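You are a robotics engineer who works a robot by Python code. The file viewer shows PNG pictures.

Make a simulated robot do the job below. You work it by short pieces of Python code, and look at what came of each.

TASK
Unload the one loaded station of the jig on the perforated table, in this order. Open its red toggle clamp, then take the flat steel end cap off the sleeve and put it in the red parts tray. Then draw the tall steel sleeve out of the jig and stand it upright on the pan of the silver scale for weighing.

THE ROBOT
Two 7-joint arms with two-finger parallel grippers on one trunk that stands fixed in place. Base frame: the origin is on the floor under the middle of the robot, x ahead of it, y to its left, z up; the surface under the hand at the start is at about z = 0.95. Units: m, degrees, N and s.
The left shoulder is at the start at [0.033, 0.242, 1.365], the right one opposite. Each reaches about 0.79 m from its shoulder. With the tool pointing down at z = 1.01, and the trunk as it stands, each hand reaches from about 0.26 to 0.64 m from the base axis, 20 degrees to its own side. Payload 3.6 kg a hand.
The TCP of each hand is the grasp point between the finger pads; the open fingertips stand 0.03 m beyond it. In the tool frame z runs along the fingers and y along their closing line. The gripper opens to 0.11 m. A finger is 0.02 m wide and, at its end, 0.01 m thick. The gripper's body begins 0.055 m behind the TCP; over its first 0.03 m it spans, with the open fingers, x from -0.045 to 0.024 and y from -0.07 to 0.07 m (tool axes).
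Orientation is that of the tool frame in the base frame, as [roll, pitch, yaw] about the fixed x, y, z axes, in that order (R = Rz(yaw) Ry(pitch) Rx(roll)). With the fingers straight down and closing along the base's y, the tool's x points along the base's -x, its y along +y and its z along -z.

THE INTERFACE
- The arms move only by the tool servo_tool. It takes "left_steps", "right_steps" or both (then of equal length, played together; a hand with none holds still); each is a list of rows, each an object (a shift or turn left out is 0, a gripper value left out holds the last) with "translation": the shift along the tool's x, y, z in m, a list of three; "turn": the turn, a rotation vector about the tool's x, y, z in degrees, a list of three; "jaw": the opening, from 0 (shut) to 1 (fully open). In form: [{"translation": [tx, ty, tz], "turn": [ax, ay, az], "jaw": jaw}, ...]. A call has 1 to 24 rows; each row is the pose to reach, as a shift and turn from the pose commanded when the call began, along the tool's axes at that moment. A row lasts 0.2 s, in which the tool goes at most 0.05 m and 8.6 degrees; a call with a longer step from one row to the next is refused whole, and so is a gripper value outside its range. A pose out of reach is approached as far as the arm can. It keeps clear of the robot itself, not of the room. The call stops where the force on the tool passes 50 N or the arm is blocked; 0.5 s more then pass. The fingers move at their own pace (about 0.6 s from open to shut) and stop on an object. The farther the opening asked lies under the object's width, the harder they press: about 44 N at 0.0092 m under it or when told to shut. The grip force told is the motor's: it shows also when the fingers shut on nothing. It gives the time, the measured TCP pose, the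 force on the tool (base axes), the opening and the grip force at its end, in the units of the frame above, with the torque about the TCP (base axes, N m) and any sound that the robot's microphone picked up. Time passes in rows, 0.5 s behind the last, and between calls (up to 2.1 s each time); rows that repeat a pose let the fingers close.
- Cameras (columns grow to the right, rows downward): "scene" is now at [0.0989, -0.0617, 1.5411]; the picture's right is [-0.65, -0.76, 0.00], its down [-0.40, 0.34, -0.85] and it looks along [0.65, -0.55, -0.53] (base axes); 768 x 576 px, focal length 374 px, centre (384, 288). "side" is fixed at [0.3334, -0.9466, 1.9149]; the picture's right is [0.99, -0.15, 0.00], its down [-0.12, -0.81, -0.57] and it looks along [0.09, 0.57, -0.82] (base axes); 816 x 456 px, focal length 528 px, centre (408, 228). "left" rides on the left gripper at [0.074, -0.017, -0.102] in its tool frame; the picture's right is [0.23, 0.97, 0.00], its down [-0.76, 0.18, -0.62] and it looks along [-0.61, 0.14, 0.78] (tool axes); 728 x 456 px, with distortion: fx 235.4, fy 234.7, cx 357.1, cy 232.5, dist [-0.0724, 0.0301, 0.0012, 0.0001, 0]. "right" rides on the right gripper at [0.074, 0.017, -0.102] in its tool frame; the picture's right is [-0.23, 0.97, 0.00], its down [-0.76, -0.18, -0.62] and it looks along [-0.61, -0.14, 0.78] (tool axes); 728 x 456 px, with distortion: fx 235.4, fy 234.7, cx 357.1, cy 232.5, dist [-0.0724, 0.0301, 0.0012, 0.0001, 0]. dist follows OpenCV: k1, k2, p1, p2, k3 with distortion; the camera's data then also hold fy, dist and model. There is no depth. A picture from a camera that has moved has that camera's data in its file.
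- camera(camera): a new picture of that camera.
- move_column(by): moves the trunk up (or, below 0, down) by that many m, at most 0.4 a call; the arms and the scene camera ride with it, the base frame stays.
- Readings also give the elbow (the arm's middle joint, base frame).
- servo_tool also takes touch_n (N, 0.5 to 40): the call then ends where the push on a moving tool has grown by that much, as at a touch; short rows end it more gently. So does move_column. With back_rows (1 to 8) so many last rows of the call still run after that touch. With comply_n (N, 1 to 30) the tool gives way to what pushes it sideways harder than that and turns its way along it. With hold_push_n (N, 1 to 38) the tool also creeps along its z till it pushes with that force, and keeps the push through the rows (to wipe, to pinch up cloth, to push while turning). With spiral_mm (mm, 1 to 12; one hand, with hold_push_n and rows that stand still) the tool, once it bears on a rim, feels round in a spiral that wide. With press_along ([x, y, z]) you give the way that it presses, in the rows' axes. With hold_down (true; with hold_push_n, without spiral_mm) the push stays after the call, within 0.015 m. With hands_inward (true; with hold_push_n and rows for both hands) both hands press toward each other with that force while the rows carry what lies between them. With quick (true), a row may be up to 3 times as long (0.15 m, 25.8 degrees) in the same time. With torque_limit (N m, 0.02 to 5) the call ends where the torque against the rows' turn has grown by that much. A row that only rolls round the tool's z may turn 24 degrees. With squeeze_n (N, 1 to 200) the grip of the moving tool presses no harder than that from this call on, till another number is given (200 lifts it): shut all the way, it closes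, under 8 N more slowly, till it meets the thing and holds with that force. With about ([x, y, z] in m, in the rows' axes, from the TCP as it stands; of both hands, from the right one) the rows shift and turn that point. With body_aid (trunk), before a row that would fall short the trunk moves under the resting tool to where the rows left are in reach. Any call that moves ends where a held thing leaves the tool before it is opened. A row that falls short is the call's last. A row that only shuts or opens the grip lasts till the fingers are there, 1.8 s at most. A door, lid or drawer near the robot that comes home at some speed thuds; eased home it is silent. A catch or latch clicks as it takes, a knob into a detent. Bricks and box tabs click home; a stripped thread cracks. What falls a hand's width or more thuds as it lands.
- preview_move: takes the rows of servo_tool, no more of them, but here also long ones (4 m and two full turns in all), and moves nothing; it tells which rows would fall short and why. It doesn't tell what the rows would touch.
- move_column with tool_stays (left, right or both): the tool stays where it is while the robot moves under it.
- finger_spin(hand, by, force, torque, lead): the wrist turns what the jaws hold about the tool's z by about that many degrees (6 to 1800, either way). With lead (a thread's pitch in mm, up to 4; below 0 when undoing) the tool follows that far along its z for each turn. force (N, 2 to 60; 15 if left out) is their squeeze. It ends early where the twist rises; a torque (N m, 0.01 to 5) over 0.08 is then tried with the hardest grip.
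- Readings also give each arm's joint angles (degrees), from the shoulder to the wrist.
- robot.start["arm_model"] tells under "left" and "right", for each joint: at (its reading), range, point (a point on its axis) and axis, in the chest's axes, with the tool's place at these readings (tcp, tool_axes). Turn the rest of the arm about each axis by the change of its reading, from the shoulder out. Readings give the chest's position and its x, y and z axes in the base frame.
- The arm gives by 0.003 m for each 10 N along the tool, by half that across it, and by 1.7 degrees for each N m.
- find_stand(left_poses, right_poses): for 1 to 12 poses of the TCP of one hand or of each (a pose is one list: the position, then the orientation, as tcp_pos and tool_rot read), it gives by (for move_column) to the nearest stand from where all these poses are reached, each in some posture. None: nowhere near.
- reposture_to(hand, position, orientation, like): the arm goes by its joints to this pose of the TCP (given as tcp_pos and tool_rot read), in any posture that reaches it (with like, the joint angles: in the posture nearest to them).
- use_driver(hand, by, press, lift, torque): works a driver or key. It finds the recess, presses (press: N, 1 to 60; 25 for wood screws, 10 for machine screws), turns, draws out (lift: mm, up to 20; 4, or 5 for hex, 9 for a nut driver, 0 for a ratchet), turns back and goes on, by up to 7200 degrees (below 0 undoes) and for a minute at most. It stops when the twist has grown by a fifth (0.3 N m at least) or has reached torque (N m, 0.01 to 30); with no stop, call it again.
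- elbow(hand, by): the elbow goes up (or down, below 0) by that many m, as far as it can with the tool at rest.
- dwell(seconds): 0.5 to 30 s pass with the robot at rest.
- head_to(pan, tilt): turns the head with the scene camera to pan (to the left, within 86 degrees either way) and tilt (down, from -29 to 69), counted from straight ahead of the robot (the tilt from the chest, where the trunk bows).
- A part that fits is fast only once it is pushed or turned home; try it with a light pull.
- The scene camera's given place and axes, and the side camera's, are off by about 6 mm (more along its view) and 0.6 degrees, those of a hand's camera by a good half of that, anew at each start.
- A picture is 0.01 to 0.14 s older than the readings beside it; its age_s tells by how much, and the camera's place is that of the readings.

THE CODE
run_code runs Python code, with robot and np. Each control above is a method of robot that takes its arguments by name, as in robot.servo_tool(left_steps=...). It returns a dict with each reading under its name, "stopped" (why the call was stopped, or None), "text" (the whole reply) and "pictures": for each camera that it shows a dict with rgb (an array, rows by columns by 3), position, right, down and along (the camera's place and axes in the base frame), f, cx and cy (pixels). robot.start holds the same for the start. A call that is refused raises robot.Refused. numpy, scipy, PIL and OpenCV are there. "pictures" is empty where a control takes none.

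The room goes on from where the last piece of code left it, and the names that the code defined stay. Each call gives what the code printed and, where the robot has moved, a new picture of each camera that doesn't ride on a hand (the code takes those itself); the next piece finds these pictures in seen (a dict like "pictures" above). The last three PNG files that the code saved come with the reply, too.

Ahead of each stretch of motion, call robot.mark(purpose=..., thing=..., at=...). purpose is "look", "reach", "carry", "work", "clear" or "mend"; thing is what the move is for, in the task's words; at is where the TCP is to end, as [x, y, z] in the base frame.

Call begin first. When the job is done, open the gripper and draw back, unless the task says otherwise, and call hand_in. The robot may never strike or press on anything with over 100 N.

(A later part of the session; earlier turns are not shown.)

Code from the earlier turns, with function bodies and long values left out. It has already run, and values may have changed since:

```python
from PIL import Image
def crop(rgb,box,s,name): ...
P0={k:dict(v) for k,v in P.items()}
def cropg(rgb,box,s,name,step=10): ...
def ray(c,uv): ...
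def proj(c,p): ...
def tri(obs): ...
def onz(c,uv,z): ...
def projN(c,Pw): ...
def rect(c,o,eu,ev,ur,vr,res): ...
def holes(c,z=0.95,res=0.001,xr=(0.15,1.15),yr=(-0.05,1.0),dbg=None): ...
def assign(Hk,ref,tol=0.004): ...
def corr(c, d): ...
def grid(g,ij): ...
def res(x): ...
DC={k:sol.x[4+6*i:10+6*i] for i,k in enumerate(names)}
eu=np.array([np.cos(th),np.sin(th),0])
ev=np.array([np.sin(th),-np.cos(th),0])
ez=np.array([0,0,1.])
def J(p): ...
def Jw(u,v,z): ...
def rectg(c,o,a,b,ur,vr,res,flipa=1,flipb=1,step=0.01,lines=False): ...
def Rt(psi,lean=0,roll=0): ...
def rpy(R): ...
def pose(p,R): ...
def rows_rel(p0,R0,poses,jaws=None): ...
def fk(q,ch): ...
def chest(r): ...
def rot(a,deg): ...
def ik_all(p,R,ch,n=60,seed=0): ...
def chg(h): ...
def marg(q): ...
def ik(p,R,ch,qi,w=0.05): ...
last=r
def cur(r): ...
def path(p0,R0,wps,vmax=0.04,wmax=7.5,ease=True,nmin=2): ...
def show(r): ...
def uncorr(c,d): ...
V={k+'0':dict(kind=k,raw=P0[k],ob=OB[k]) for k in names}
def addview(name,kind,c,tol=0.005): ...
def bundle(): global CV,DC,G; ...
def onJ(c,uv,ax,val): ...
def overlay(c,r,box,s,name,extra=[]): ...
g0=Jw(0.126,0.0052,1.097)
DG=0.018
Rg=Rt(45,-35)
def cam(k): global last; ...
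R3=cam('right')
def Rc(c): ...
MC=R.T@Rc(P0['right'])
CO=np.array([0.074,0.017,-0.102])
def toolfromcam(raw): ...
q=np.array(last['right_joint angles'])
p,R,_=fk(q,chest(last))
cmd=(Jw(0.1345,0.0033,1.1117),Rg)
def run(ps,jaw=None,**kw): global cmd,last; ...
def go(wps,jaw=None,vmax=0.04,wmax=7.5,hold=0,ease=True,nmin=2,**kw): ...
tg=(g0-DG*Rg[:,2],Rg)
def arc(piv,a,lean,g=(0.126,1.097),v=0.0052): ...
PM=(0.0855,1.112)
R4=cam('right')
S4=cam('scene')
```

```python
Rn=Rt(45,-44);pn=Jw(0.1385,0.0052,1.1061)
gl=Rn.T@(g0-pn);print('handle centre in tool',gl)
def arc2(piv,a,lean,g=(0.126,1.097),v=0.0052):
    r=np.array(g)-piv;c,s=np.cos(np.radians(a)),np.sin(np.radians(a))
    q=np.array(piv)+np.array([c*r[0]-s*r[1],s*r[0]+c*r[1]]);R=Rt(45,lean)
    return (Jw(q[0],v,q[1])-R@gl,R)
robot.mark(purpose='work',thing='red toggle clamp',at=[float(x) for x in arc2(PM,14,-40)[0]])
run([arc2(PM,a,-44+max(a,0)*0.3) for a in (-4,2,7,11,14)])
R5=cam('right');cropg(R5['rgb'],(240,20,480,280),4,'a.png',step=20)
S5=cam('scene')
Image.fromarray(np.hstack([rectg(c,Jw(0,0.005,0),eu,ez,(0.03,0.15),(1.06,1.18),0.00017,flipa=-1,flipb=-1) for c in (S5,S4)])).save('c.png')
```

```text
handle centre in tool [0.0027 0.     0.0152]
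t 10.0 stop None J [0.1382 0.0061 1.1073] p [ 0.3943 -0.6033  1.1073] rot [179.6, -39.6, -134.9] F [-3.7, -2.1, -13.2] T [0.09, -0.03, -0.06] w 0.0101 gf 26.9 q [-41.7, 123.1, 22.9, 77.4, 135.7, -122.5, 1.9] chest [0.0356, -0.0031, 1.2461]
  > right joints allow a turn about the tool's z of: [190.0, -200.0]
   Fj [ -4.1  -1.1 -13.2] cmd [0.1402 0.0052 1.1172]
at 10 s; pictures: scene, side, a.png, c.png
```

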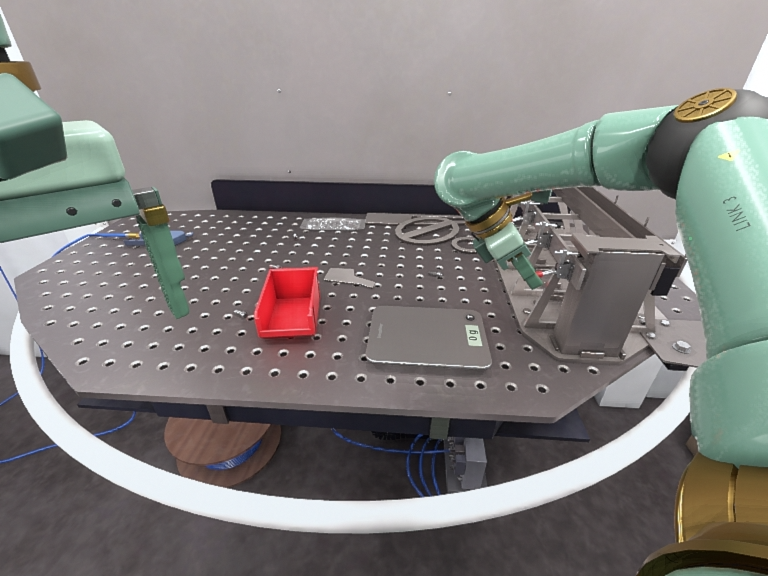

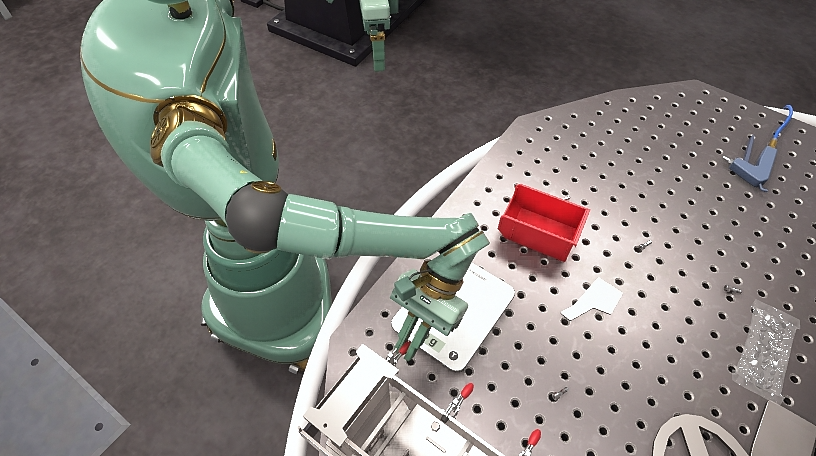

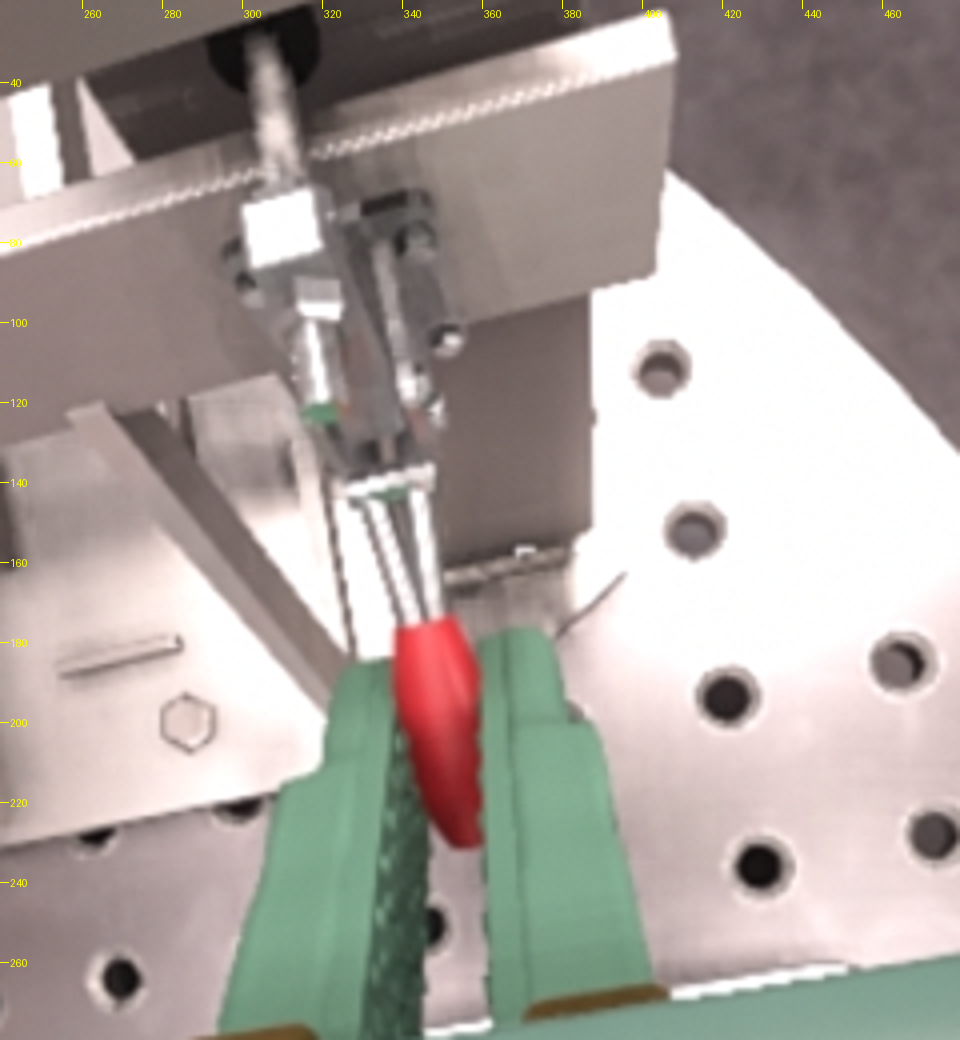

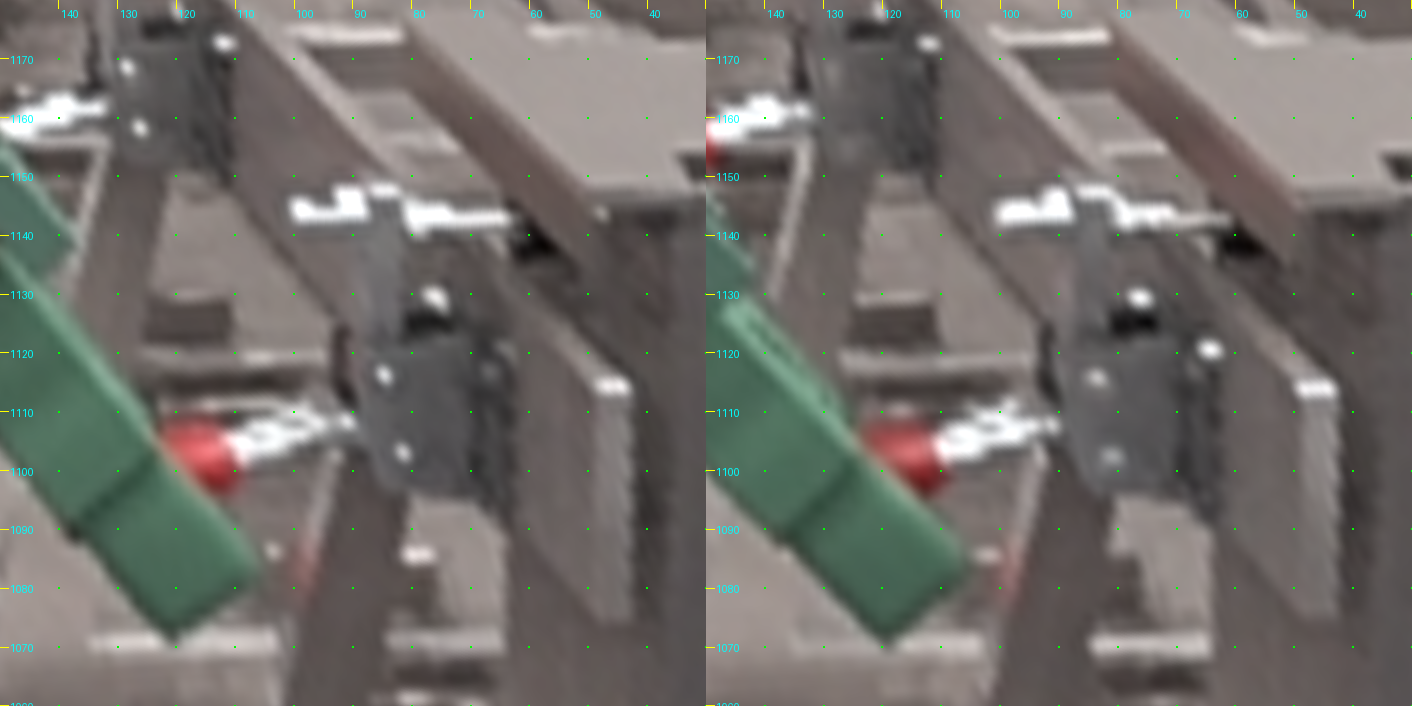

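```python
ims=[]
for zz in (1.1275,1.1475,1.109):
    ims.append(np.hstack([rectg(c,Jw(0,0,zz),ev,eu,(-0.015,0.025),(0.045,0.125) if zz<1.12 else (0.045,0.105),0.0001,flipa=-1,step=0.005) for c in (R3,R4,R5)]))
Image.fromarray(ims[0]).save('a.png');Image.fromarray(ims[1]).save('b.png');Image.fromarray(ims[2]).save('c.png')
```

```text
at 10 s; pictures: a.png, b.png, c.png
```

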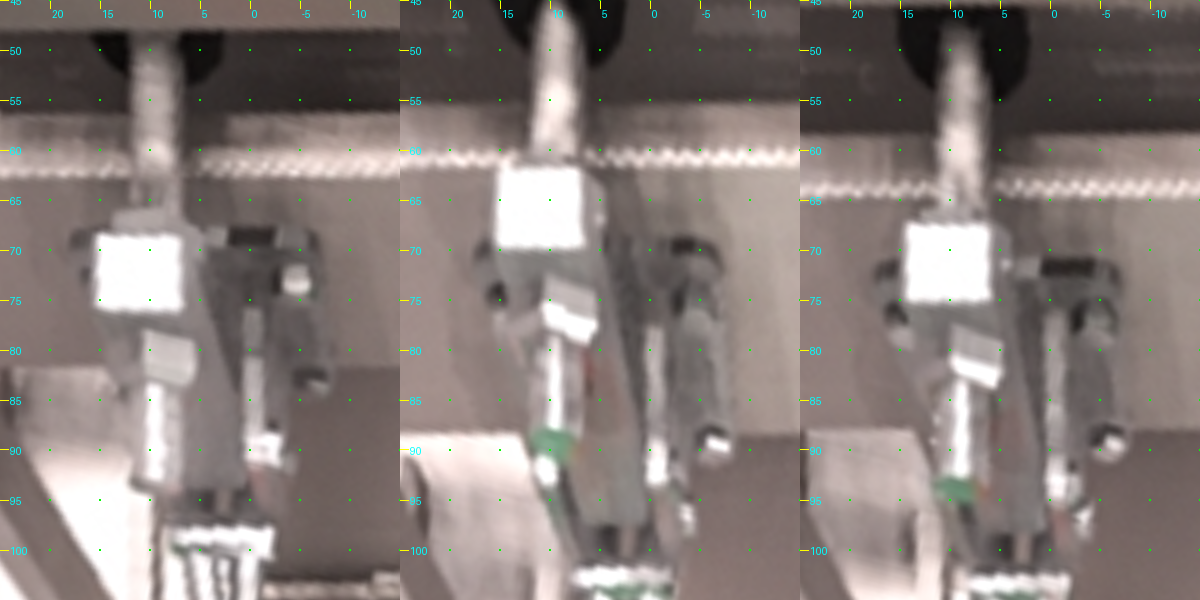

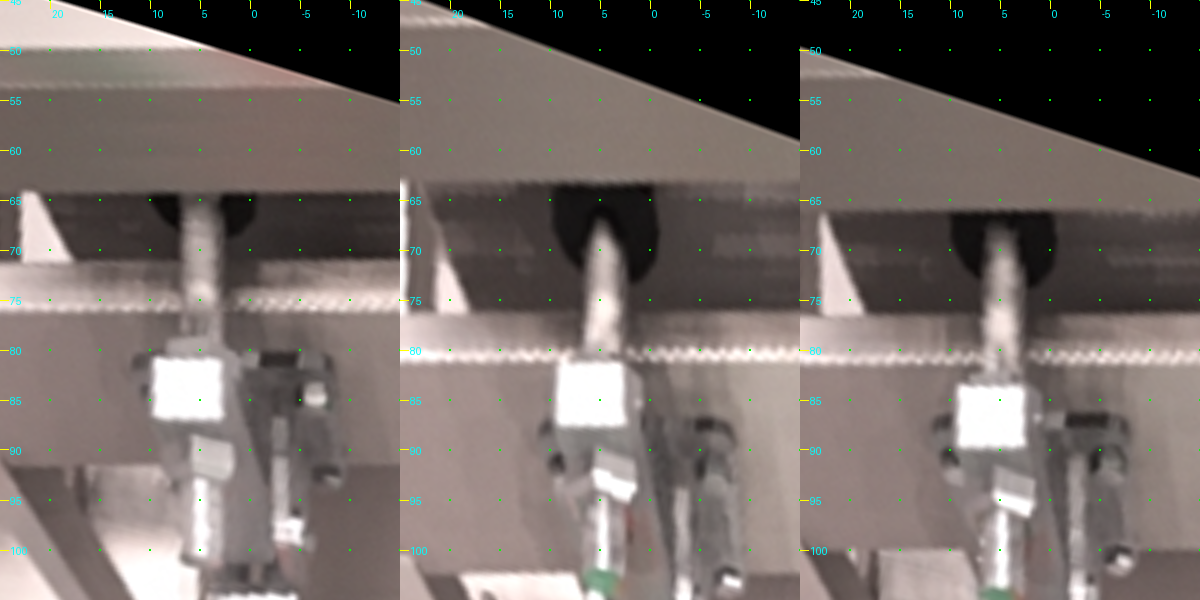

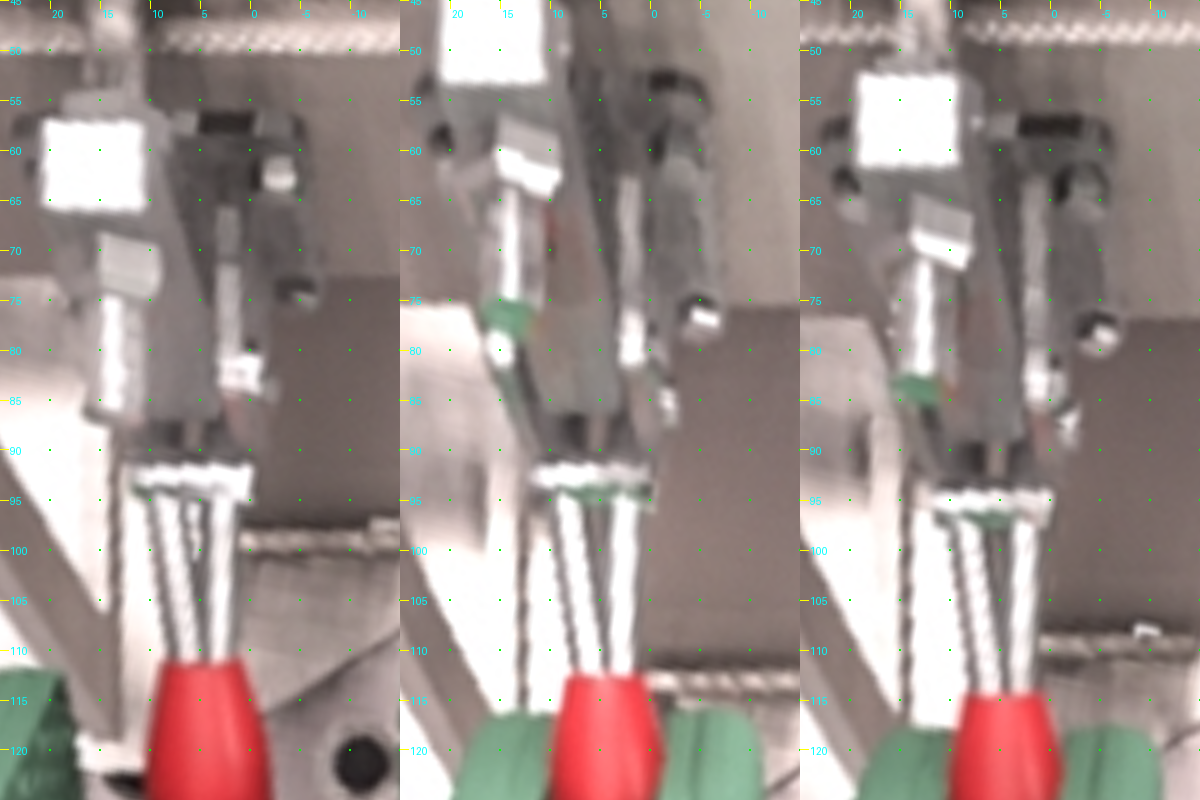

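```python
dirup=0.3*eu+0.954*ez
run([(cmd[0]+d*dirup,cmd[1]) for d in (0.003,0.006,0.009,0.011)])
R6=cam('right');cropg(R6['rgb'],(240,20,480,280),4,'a.png',step=20)
S6=cam('scene')
Image.fromarray(np.hstack([rectg(c,Jw(0,0.005,0),eu,ez,(0.03,0.15),(1.06,1.18),0.00017,flipa=-1,flipb=-1) for c in (S6,S5)])).save('c.png')
```

```text
t 11.1 stop None J [0.1393 0.0053 1.1142] p [ 0.3945 -0.6019  1.1142] rot [179.6, -39.2, -134.9] F [-3.0, -4.2, -23.7] T [0.16, -0.16, 0.06] w 0.0101 gf 27.3 q [-40.2, 123.4, 22.3, 77.5, 136.9, -123.3, 2.0] chest [0.0369, -0.0036, 1.2468]
  > right joints allow a turn about the tool's z of: [190.0, -200.0]
   Fj [ -5.1   0.9 -23.7] cmd [0.1435 0.0052 1.1277]
at 11 s; pictures: scene, side, a.png, c.png
```

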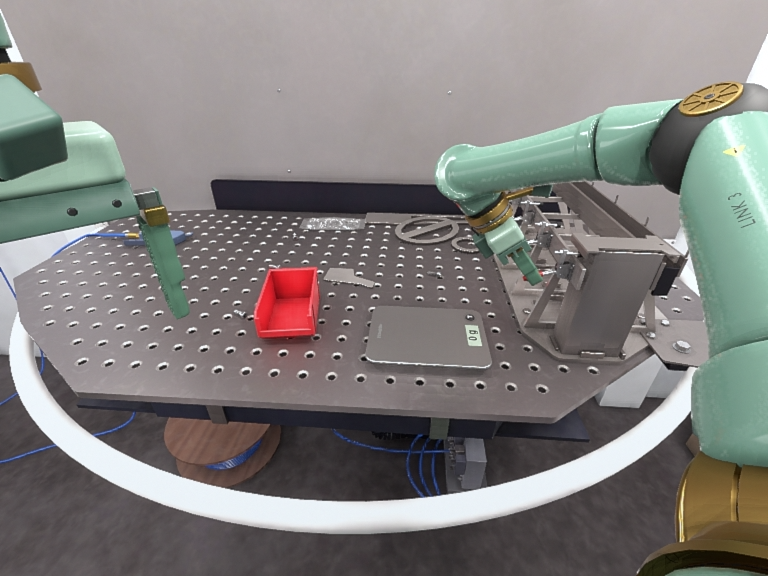

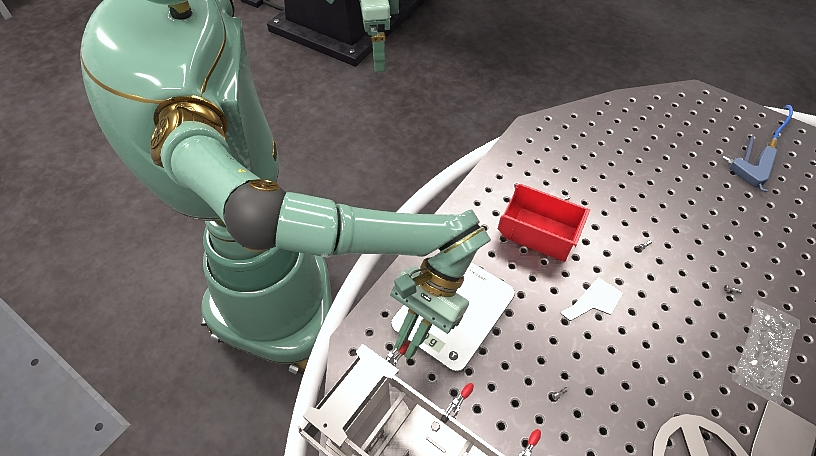

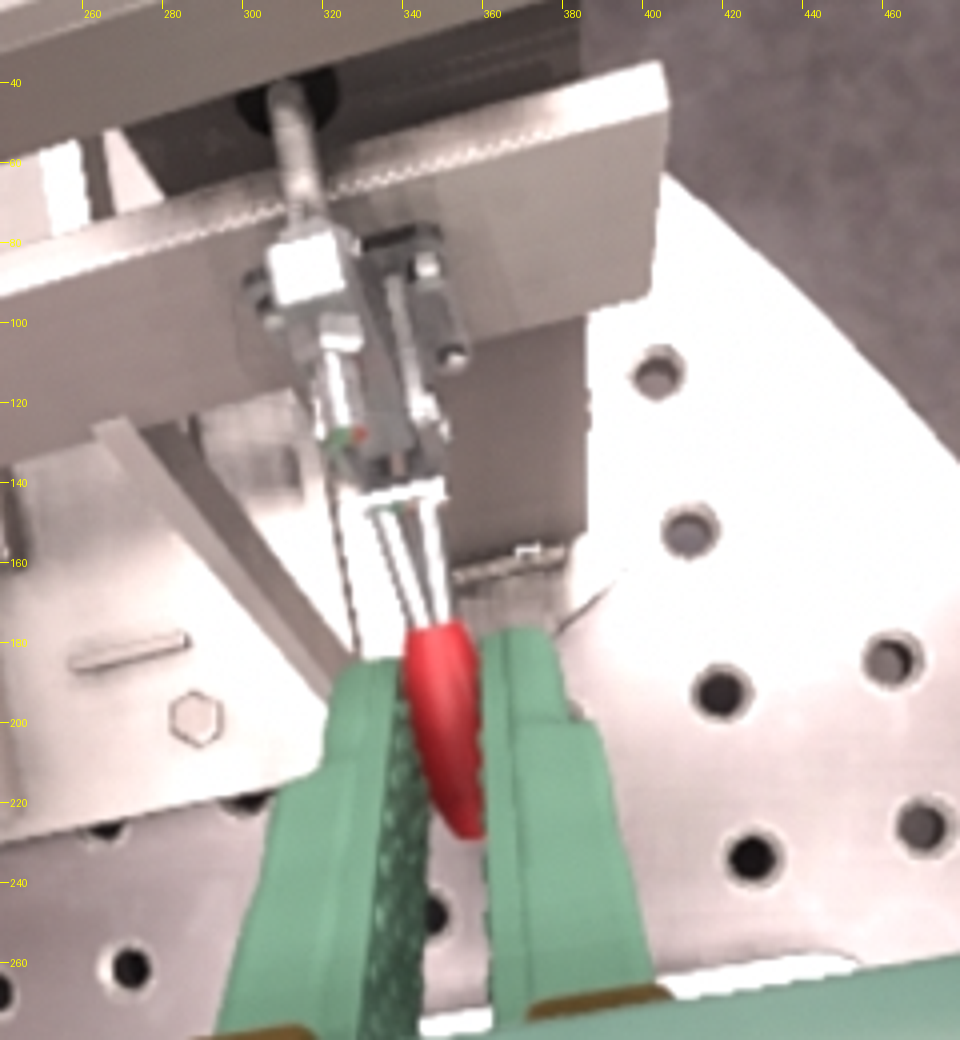

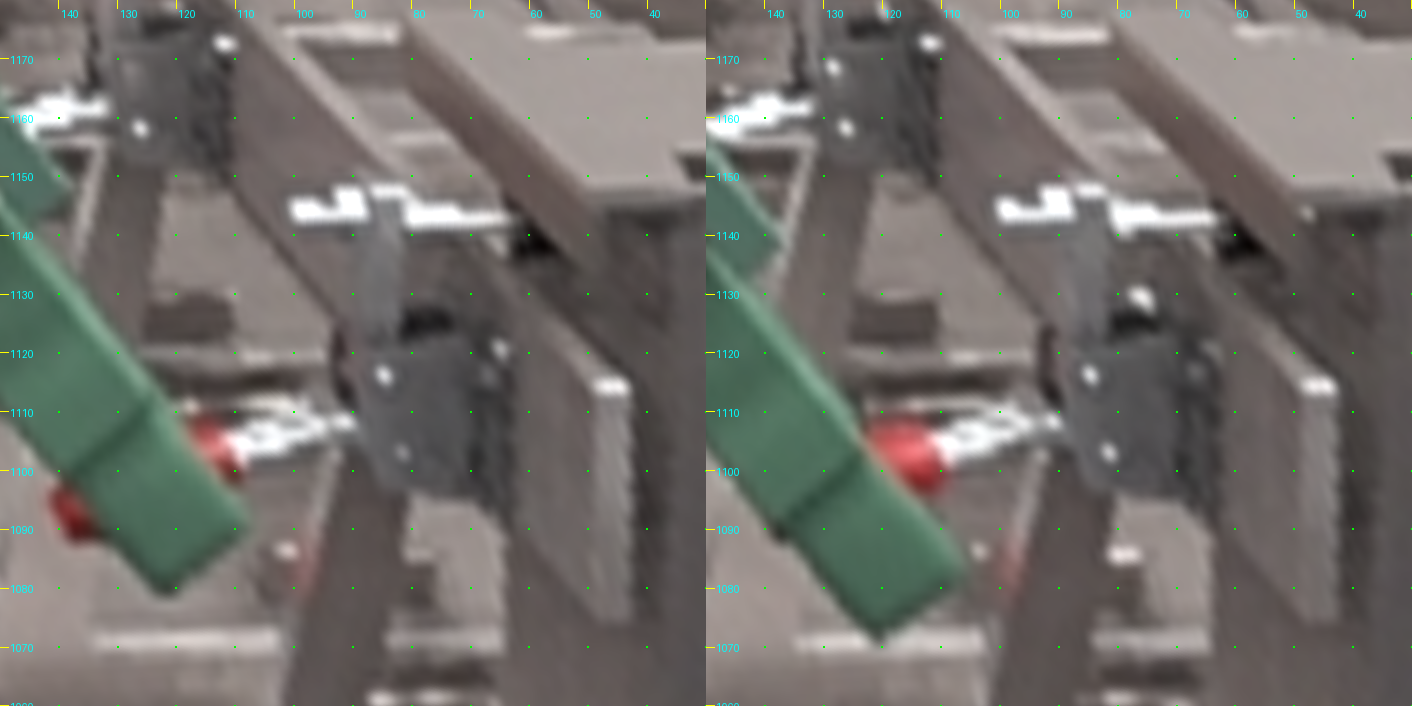

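```python
Rn=Rt(45,-39.5);pn=Jw(0.1388,0.0052,1.1138)
gl=Rn.T@(g0-pn);print(gl)
robot.mark(purpose='work',thing='red toggle clamp',at=[float(x) for x in arc2(PM,-70,-68)[0]])
run([arc2(PM,a,-39.5+min(a,0)*0.35) for a in (9,1,-6,-13,-19,-25,-30,-33)],jaw=0.0,squeeze_n=200)
R7=cam('right');cropg(R7['rgb'],(240,20,480,280),4,'a.png',step=20)
S7=cam('scene')
Image.fromarray(np.hstack([rectg(c,Jw(0,0.005,0),eu,ez,(0.03,0.15),(1.05,1.17),0.00017,flipa=-1,flipb=-1) for c in (S7,S6)])).save('c.png')
```

```text
[-0.0008  0.      0.0211]
t 13.1 stop None J [0.1364 0.0061 1.0927] p [ 0.393  -0.6045  1.0927] rot [-179.7, -51.5, -134.9] F [5.4, 7.0, 5.5] T [-0.18, 0.2, -0.04] w 0.0098 gf 44.1 q [-49.4, 128.1, 21.2, 75.1, 134.8, -125.0, 5.7] chest [0.0369, 0.0007, 1.2482]
  > right joints allow a turn about the tool's z of: [180.0, -190.0]
   Fj [ 8.8 -1.2  5.5] cmd [0.1272 0.0052 1.0913]
at 13 s; pictures: scene, side, a.png, c.png
```

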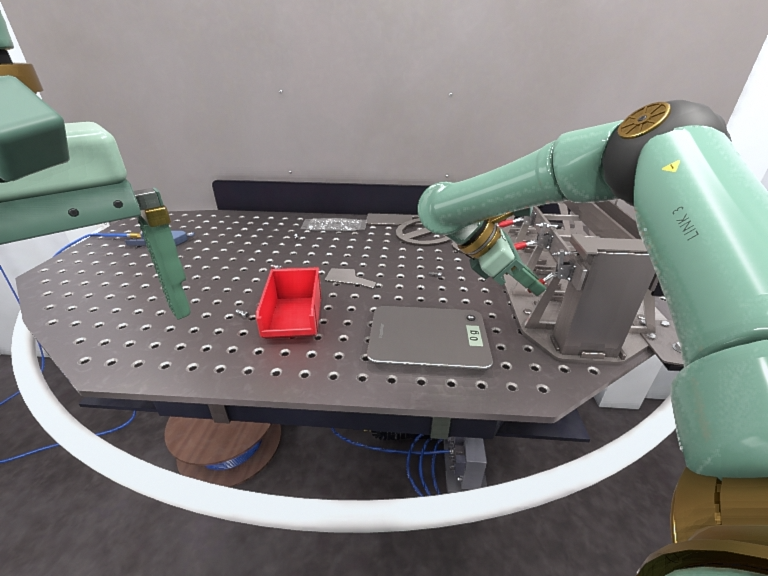

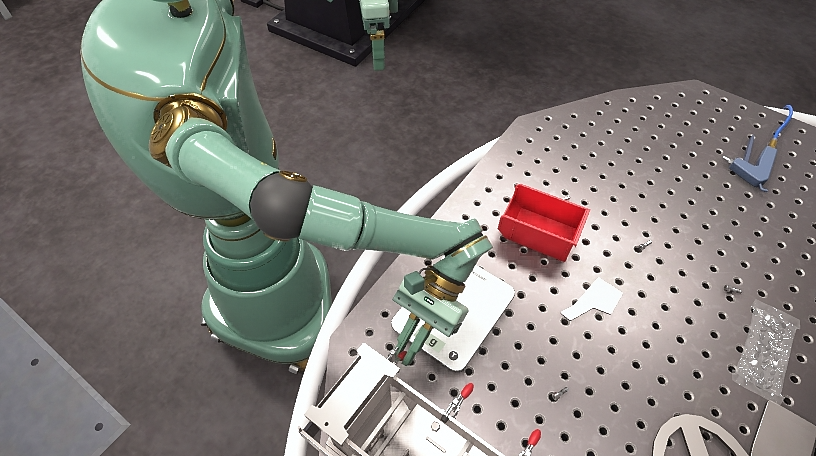

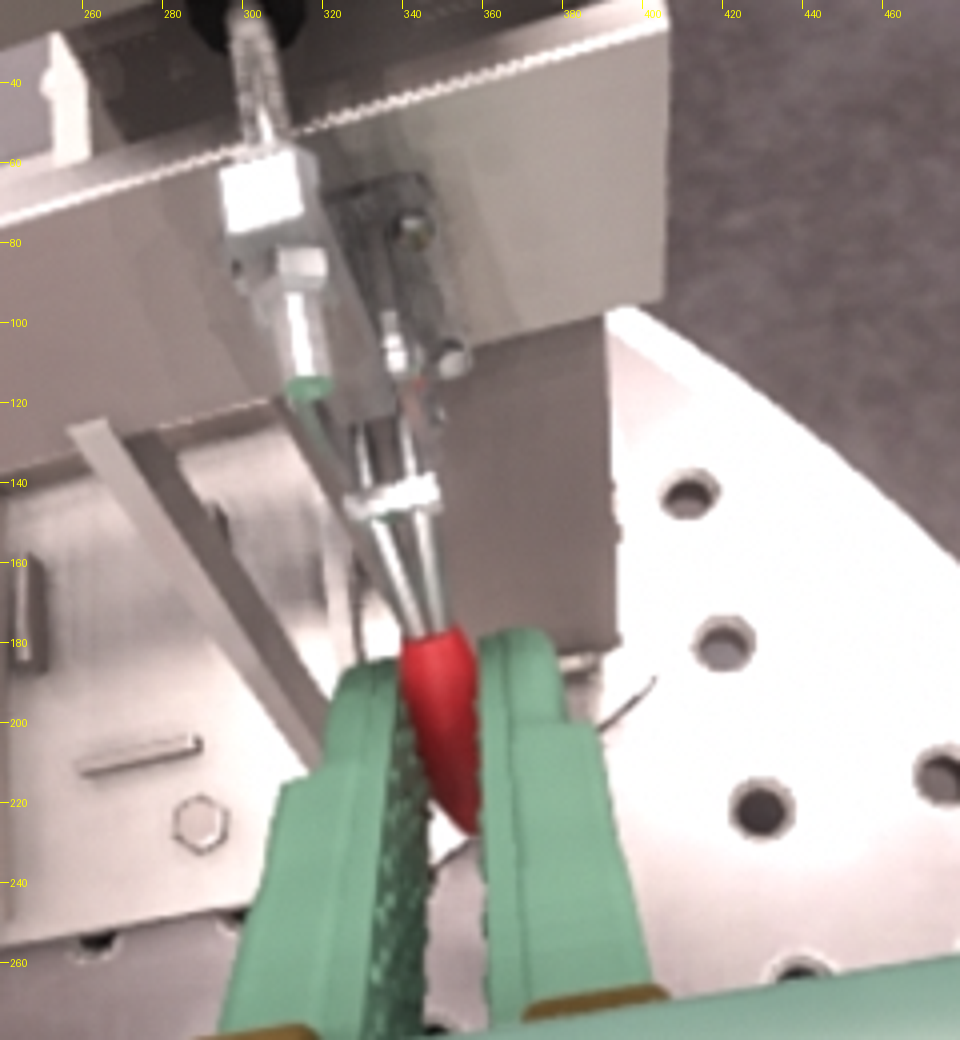

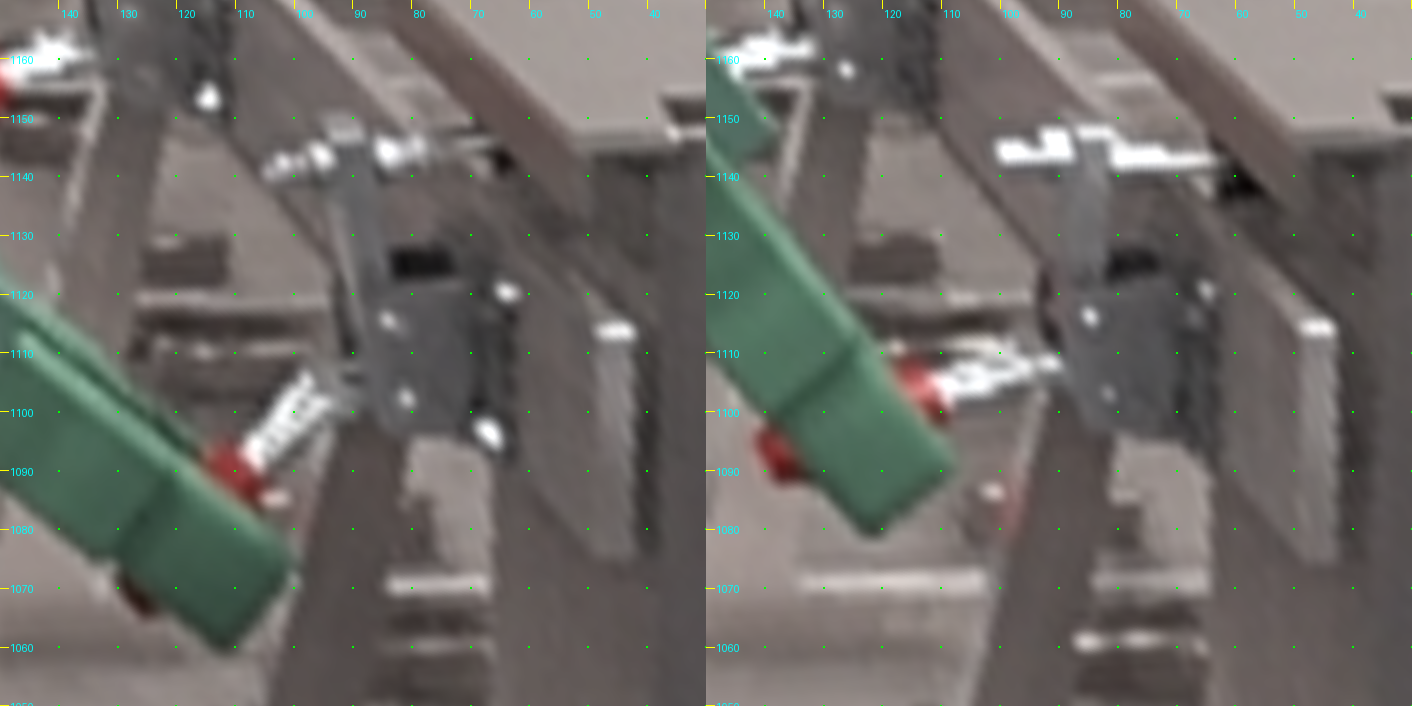

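```python
P2=(0.083,1.105)
gl=np.array([-0.0005,0,0.0205])
def lean_of(a):return float(np.interp(a,[27,80],[-51,-68]))
ps=[arc2(P2,-a,lean_of(a)) for a in (36,42,48,54,60,66,72,78,84,90,95)]
print([J(p[0]) for p in ps[:2]],J(ps[-1][0]))
pv=robot.preview_move(right_steps=rows_rel(cmd[0],cmd[1],ps));print(pv['text'])
if 'every row' in pv['text']:
    run(ps,touch_n=14)
R8=cam('right');cropg(R8['rgb'],(220,0,480,280),4,'a.png',step=20)
S8=cam('scene')
Image.fromarray(np.hstack([rectg(c,Jw(0,0.005,0),eu,ez,(0.03,0.15),(1.04,1.18),0.00017,flipa=-1,flipb=-1) for c in (S8,S7)])).save('c.png')
```

```text
[array([0.1294, 0.0052, 1.0857]), array([0.1263, 0.0052, 1.0822])] [0.0901 0.0052 1.071 ]
every row is in reach
t 15.1 stop stopped in row 8 (right hand): the force on the tool changed by as much as was asked; the commanded pose now lies on the row's line, as far along as the tool got J [0.1246 0.0066 1.0785] p [ 0.385  -0.6132  1.0785] rot [-179.6, -63.1, -135.1] F [1.3, 7.7, 2.1] T [-0.15, 0.18, -0.16] w 0.0097 gf 44.3 q [-56.4, 133.7, 16.9, 72.0, 135.5, -126.8, 8.5] chest [0.0372, 0.0008, 1.2481]
  > right joints allow a turn about the tool's z of: [170.0, -190.0]
  > stopped in row 8 (right hand): the force on the tool changed by as much as was asked; the commanded pose now lies on the row's line, as far along as the tool got
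   Fj [ 6.4 -4.5  2.1] cmd [0.1246 0.0066 1.0785]
at 15 s; pictures: scene, side, a.png, c.png
```

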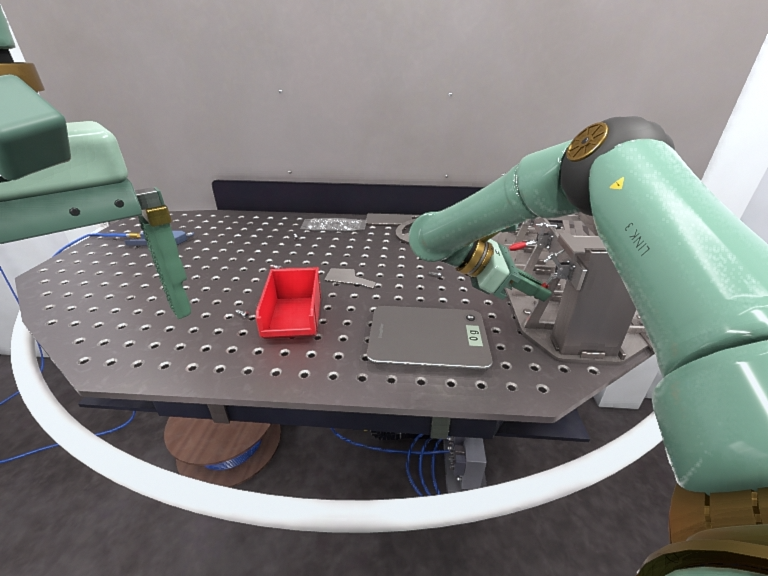

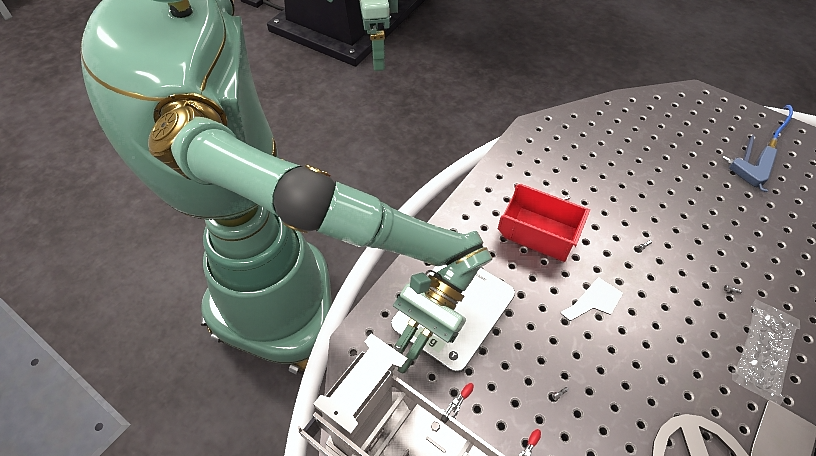

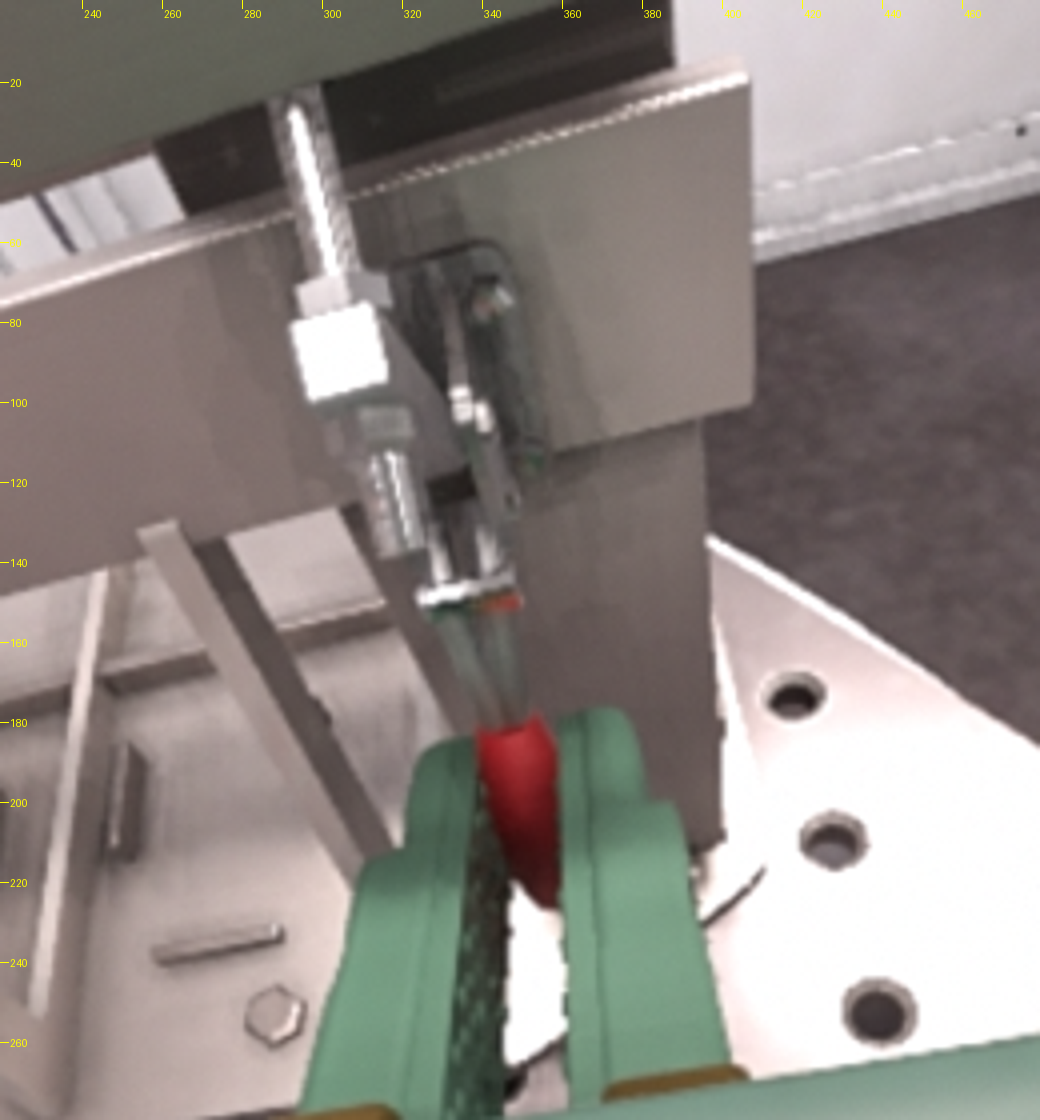

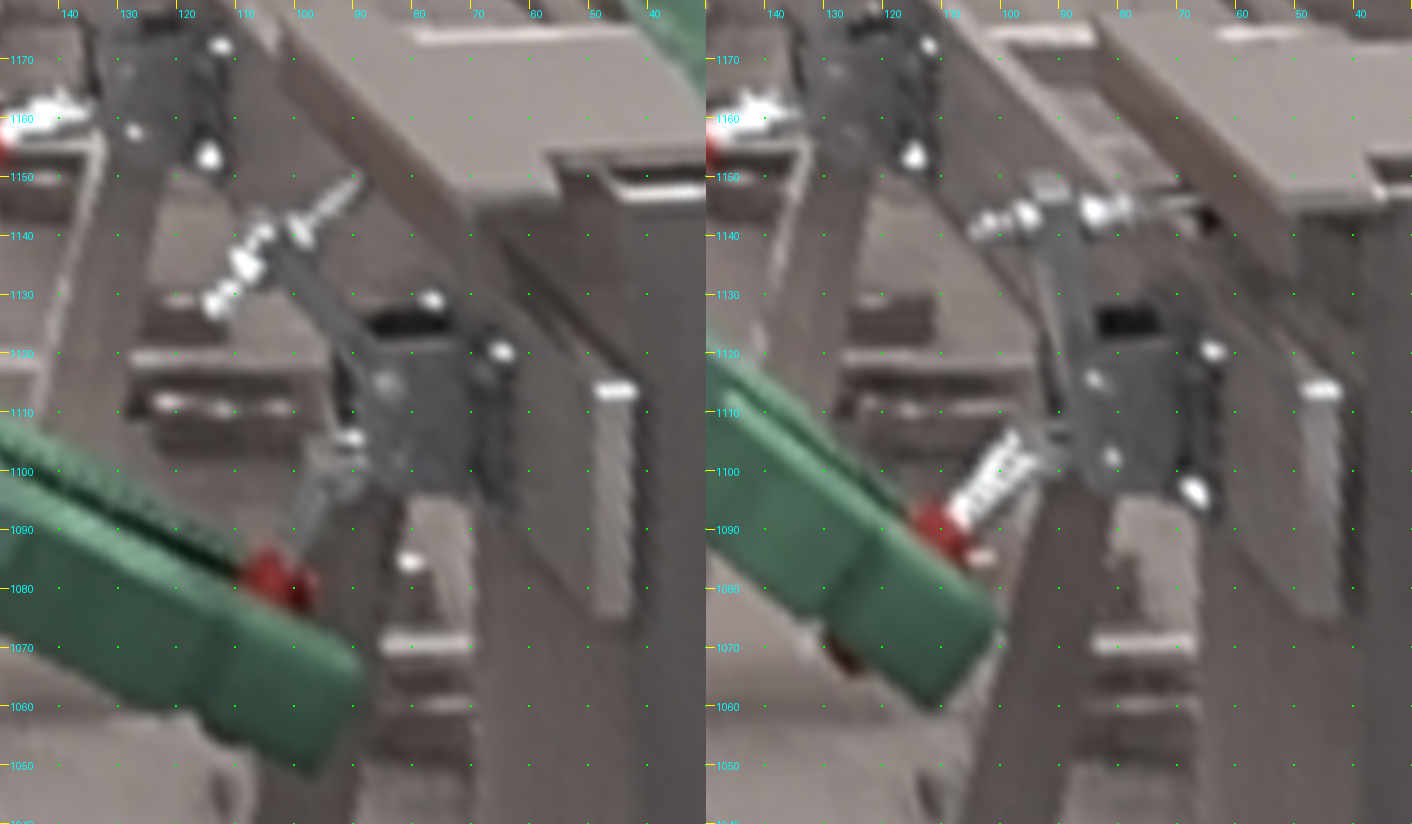

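```python
D8=cam('side')
cropg(S8['rgb'],(530,215,690,375),6,'a.png')
cropg(D8['rgb'],(290,320,430,456),8,'b.png')
Image.fromarray(R8['rgb']).resize((1456,912),Image.LANCZOS).save('c.png')
```

```text
at 15 s; pictures: a.png, b.png, c.png
```

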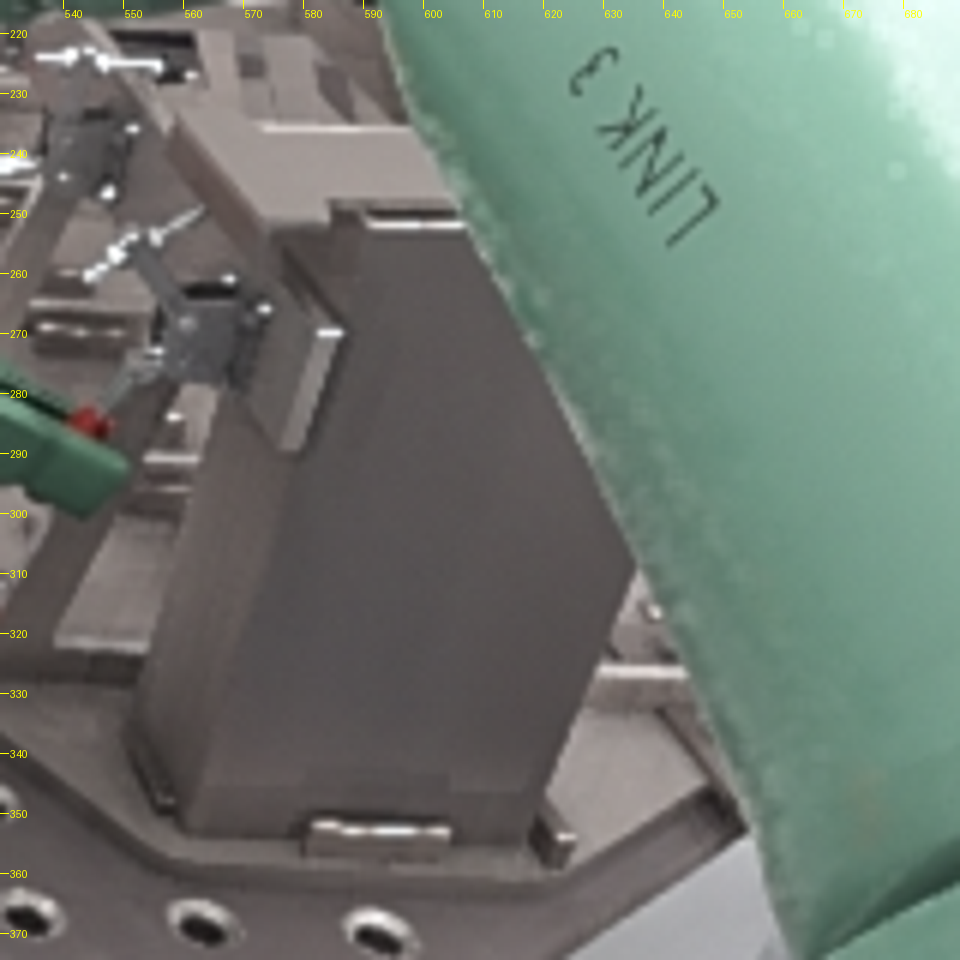

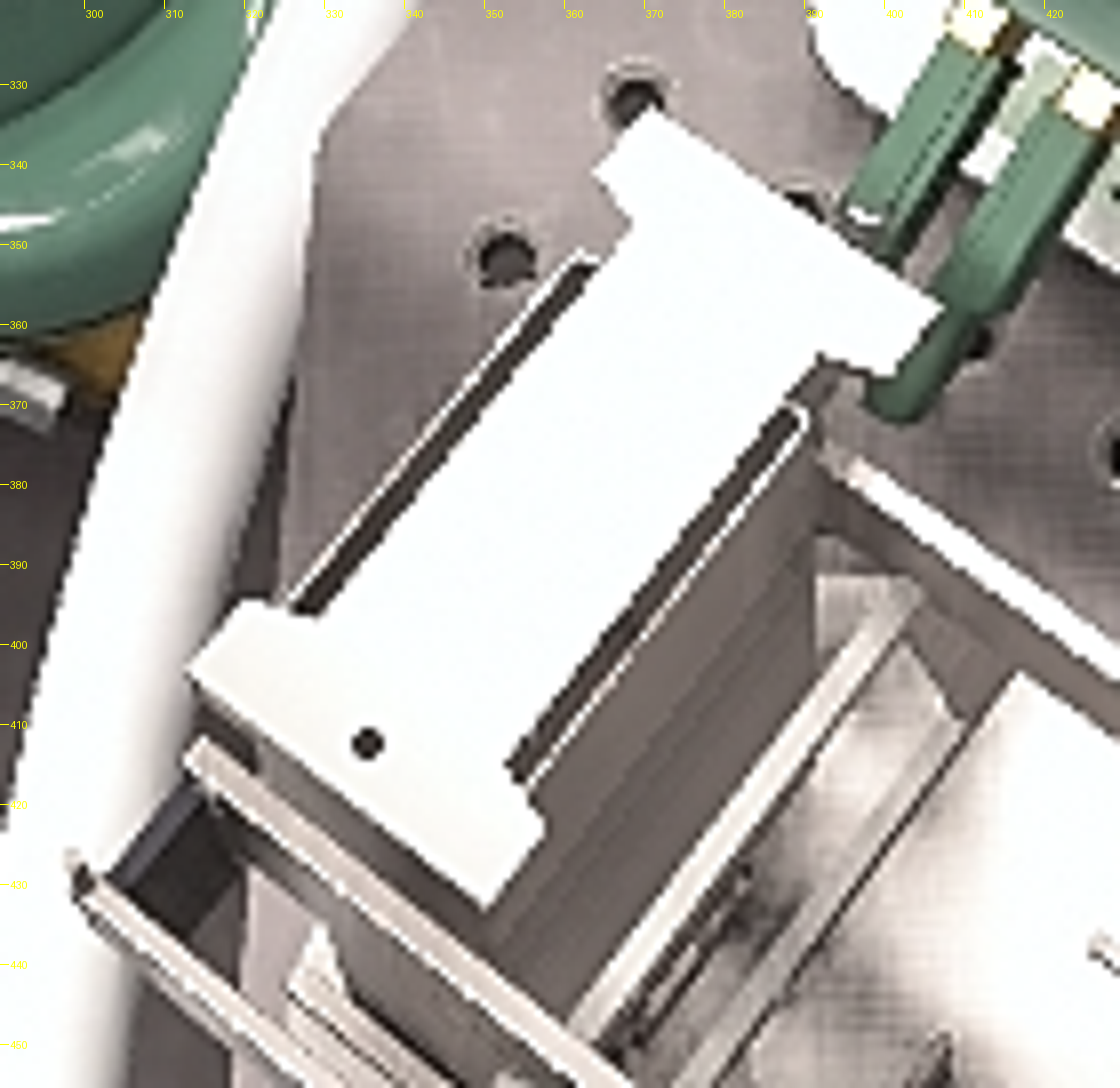

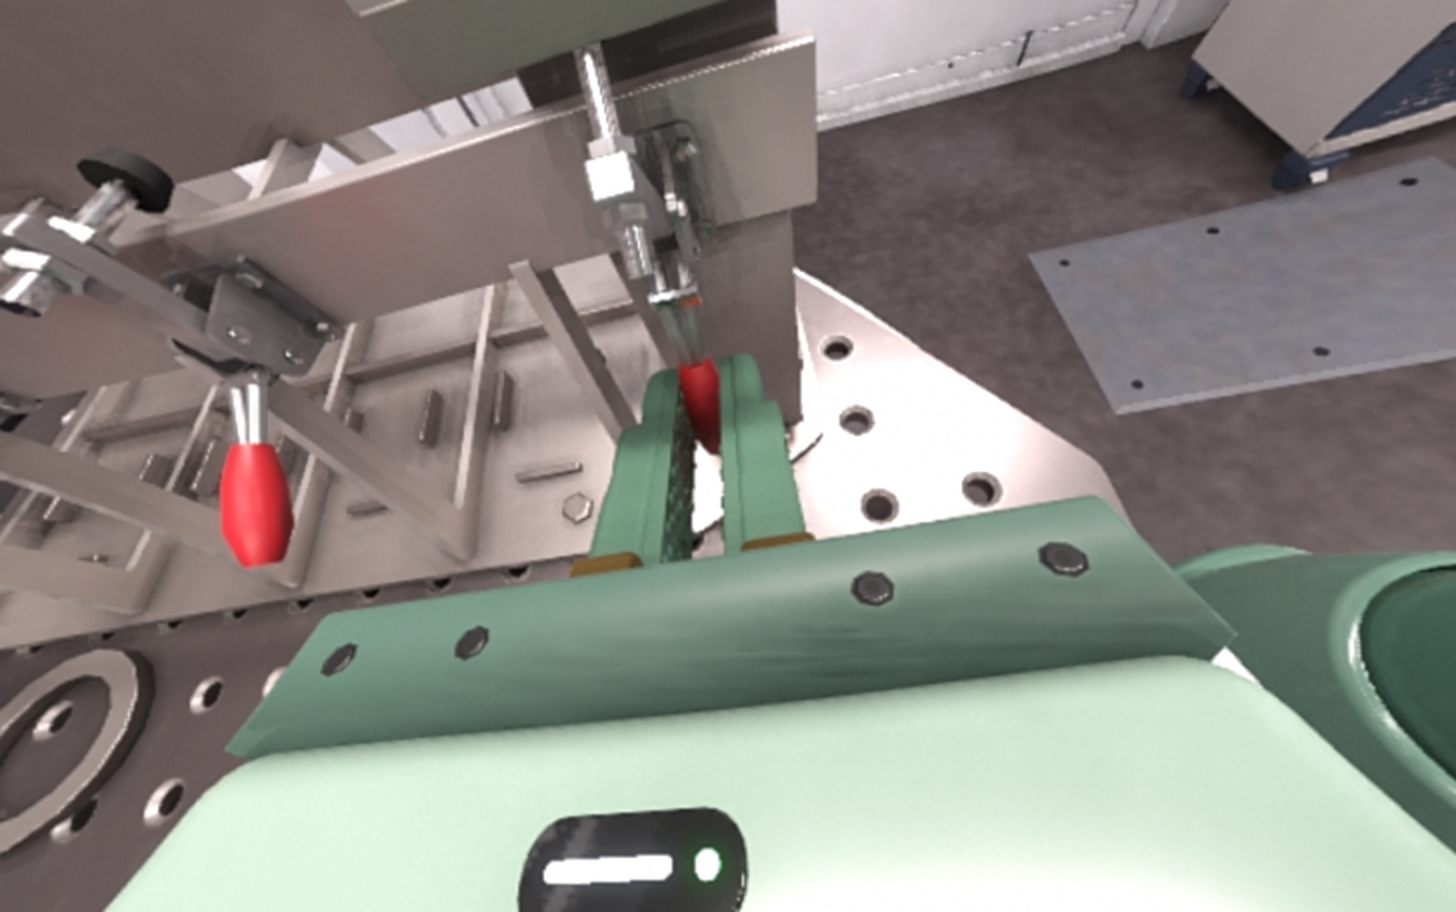

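```python
Image.fromarray(np.hstack([rectg(c,Jw(0,-0.028,0),eu,ez,(-0.06,0.13),(0.94,1.2),0.0003,flipa=-1,flipb=-1) for c in (S8,S7,CV['S1'])])).save('a.png')
Image.fromarray(np.vstack([rectg(c,Jw(0,0,1.1657),eu,ev,(-0.1,0.13),(-0.05,0.05),0.0002,flipa=-1,flipb=-1) for c in (D8,CV['side0'])])).save('b.png')
```

```text
at 15 s; pictures: a.png, b.png
```

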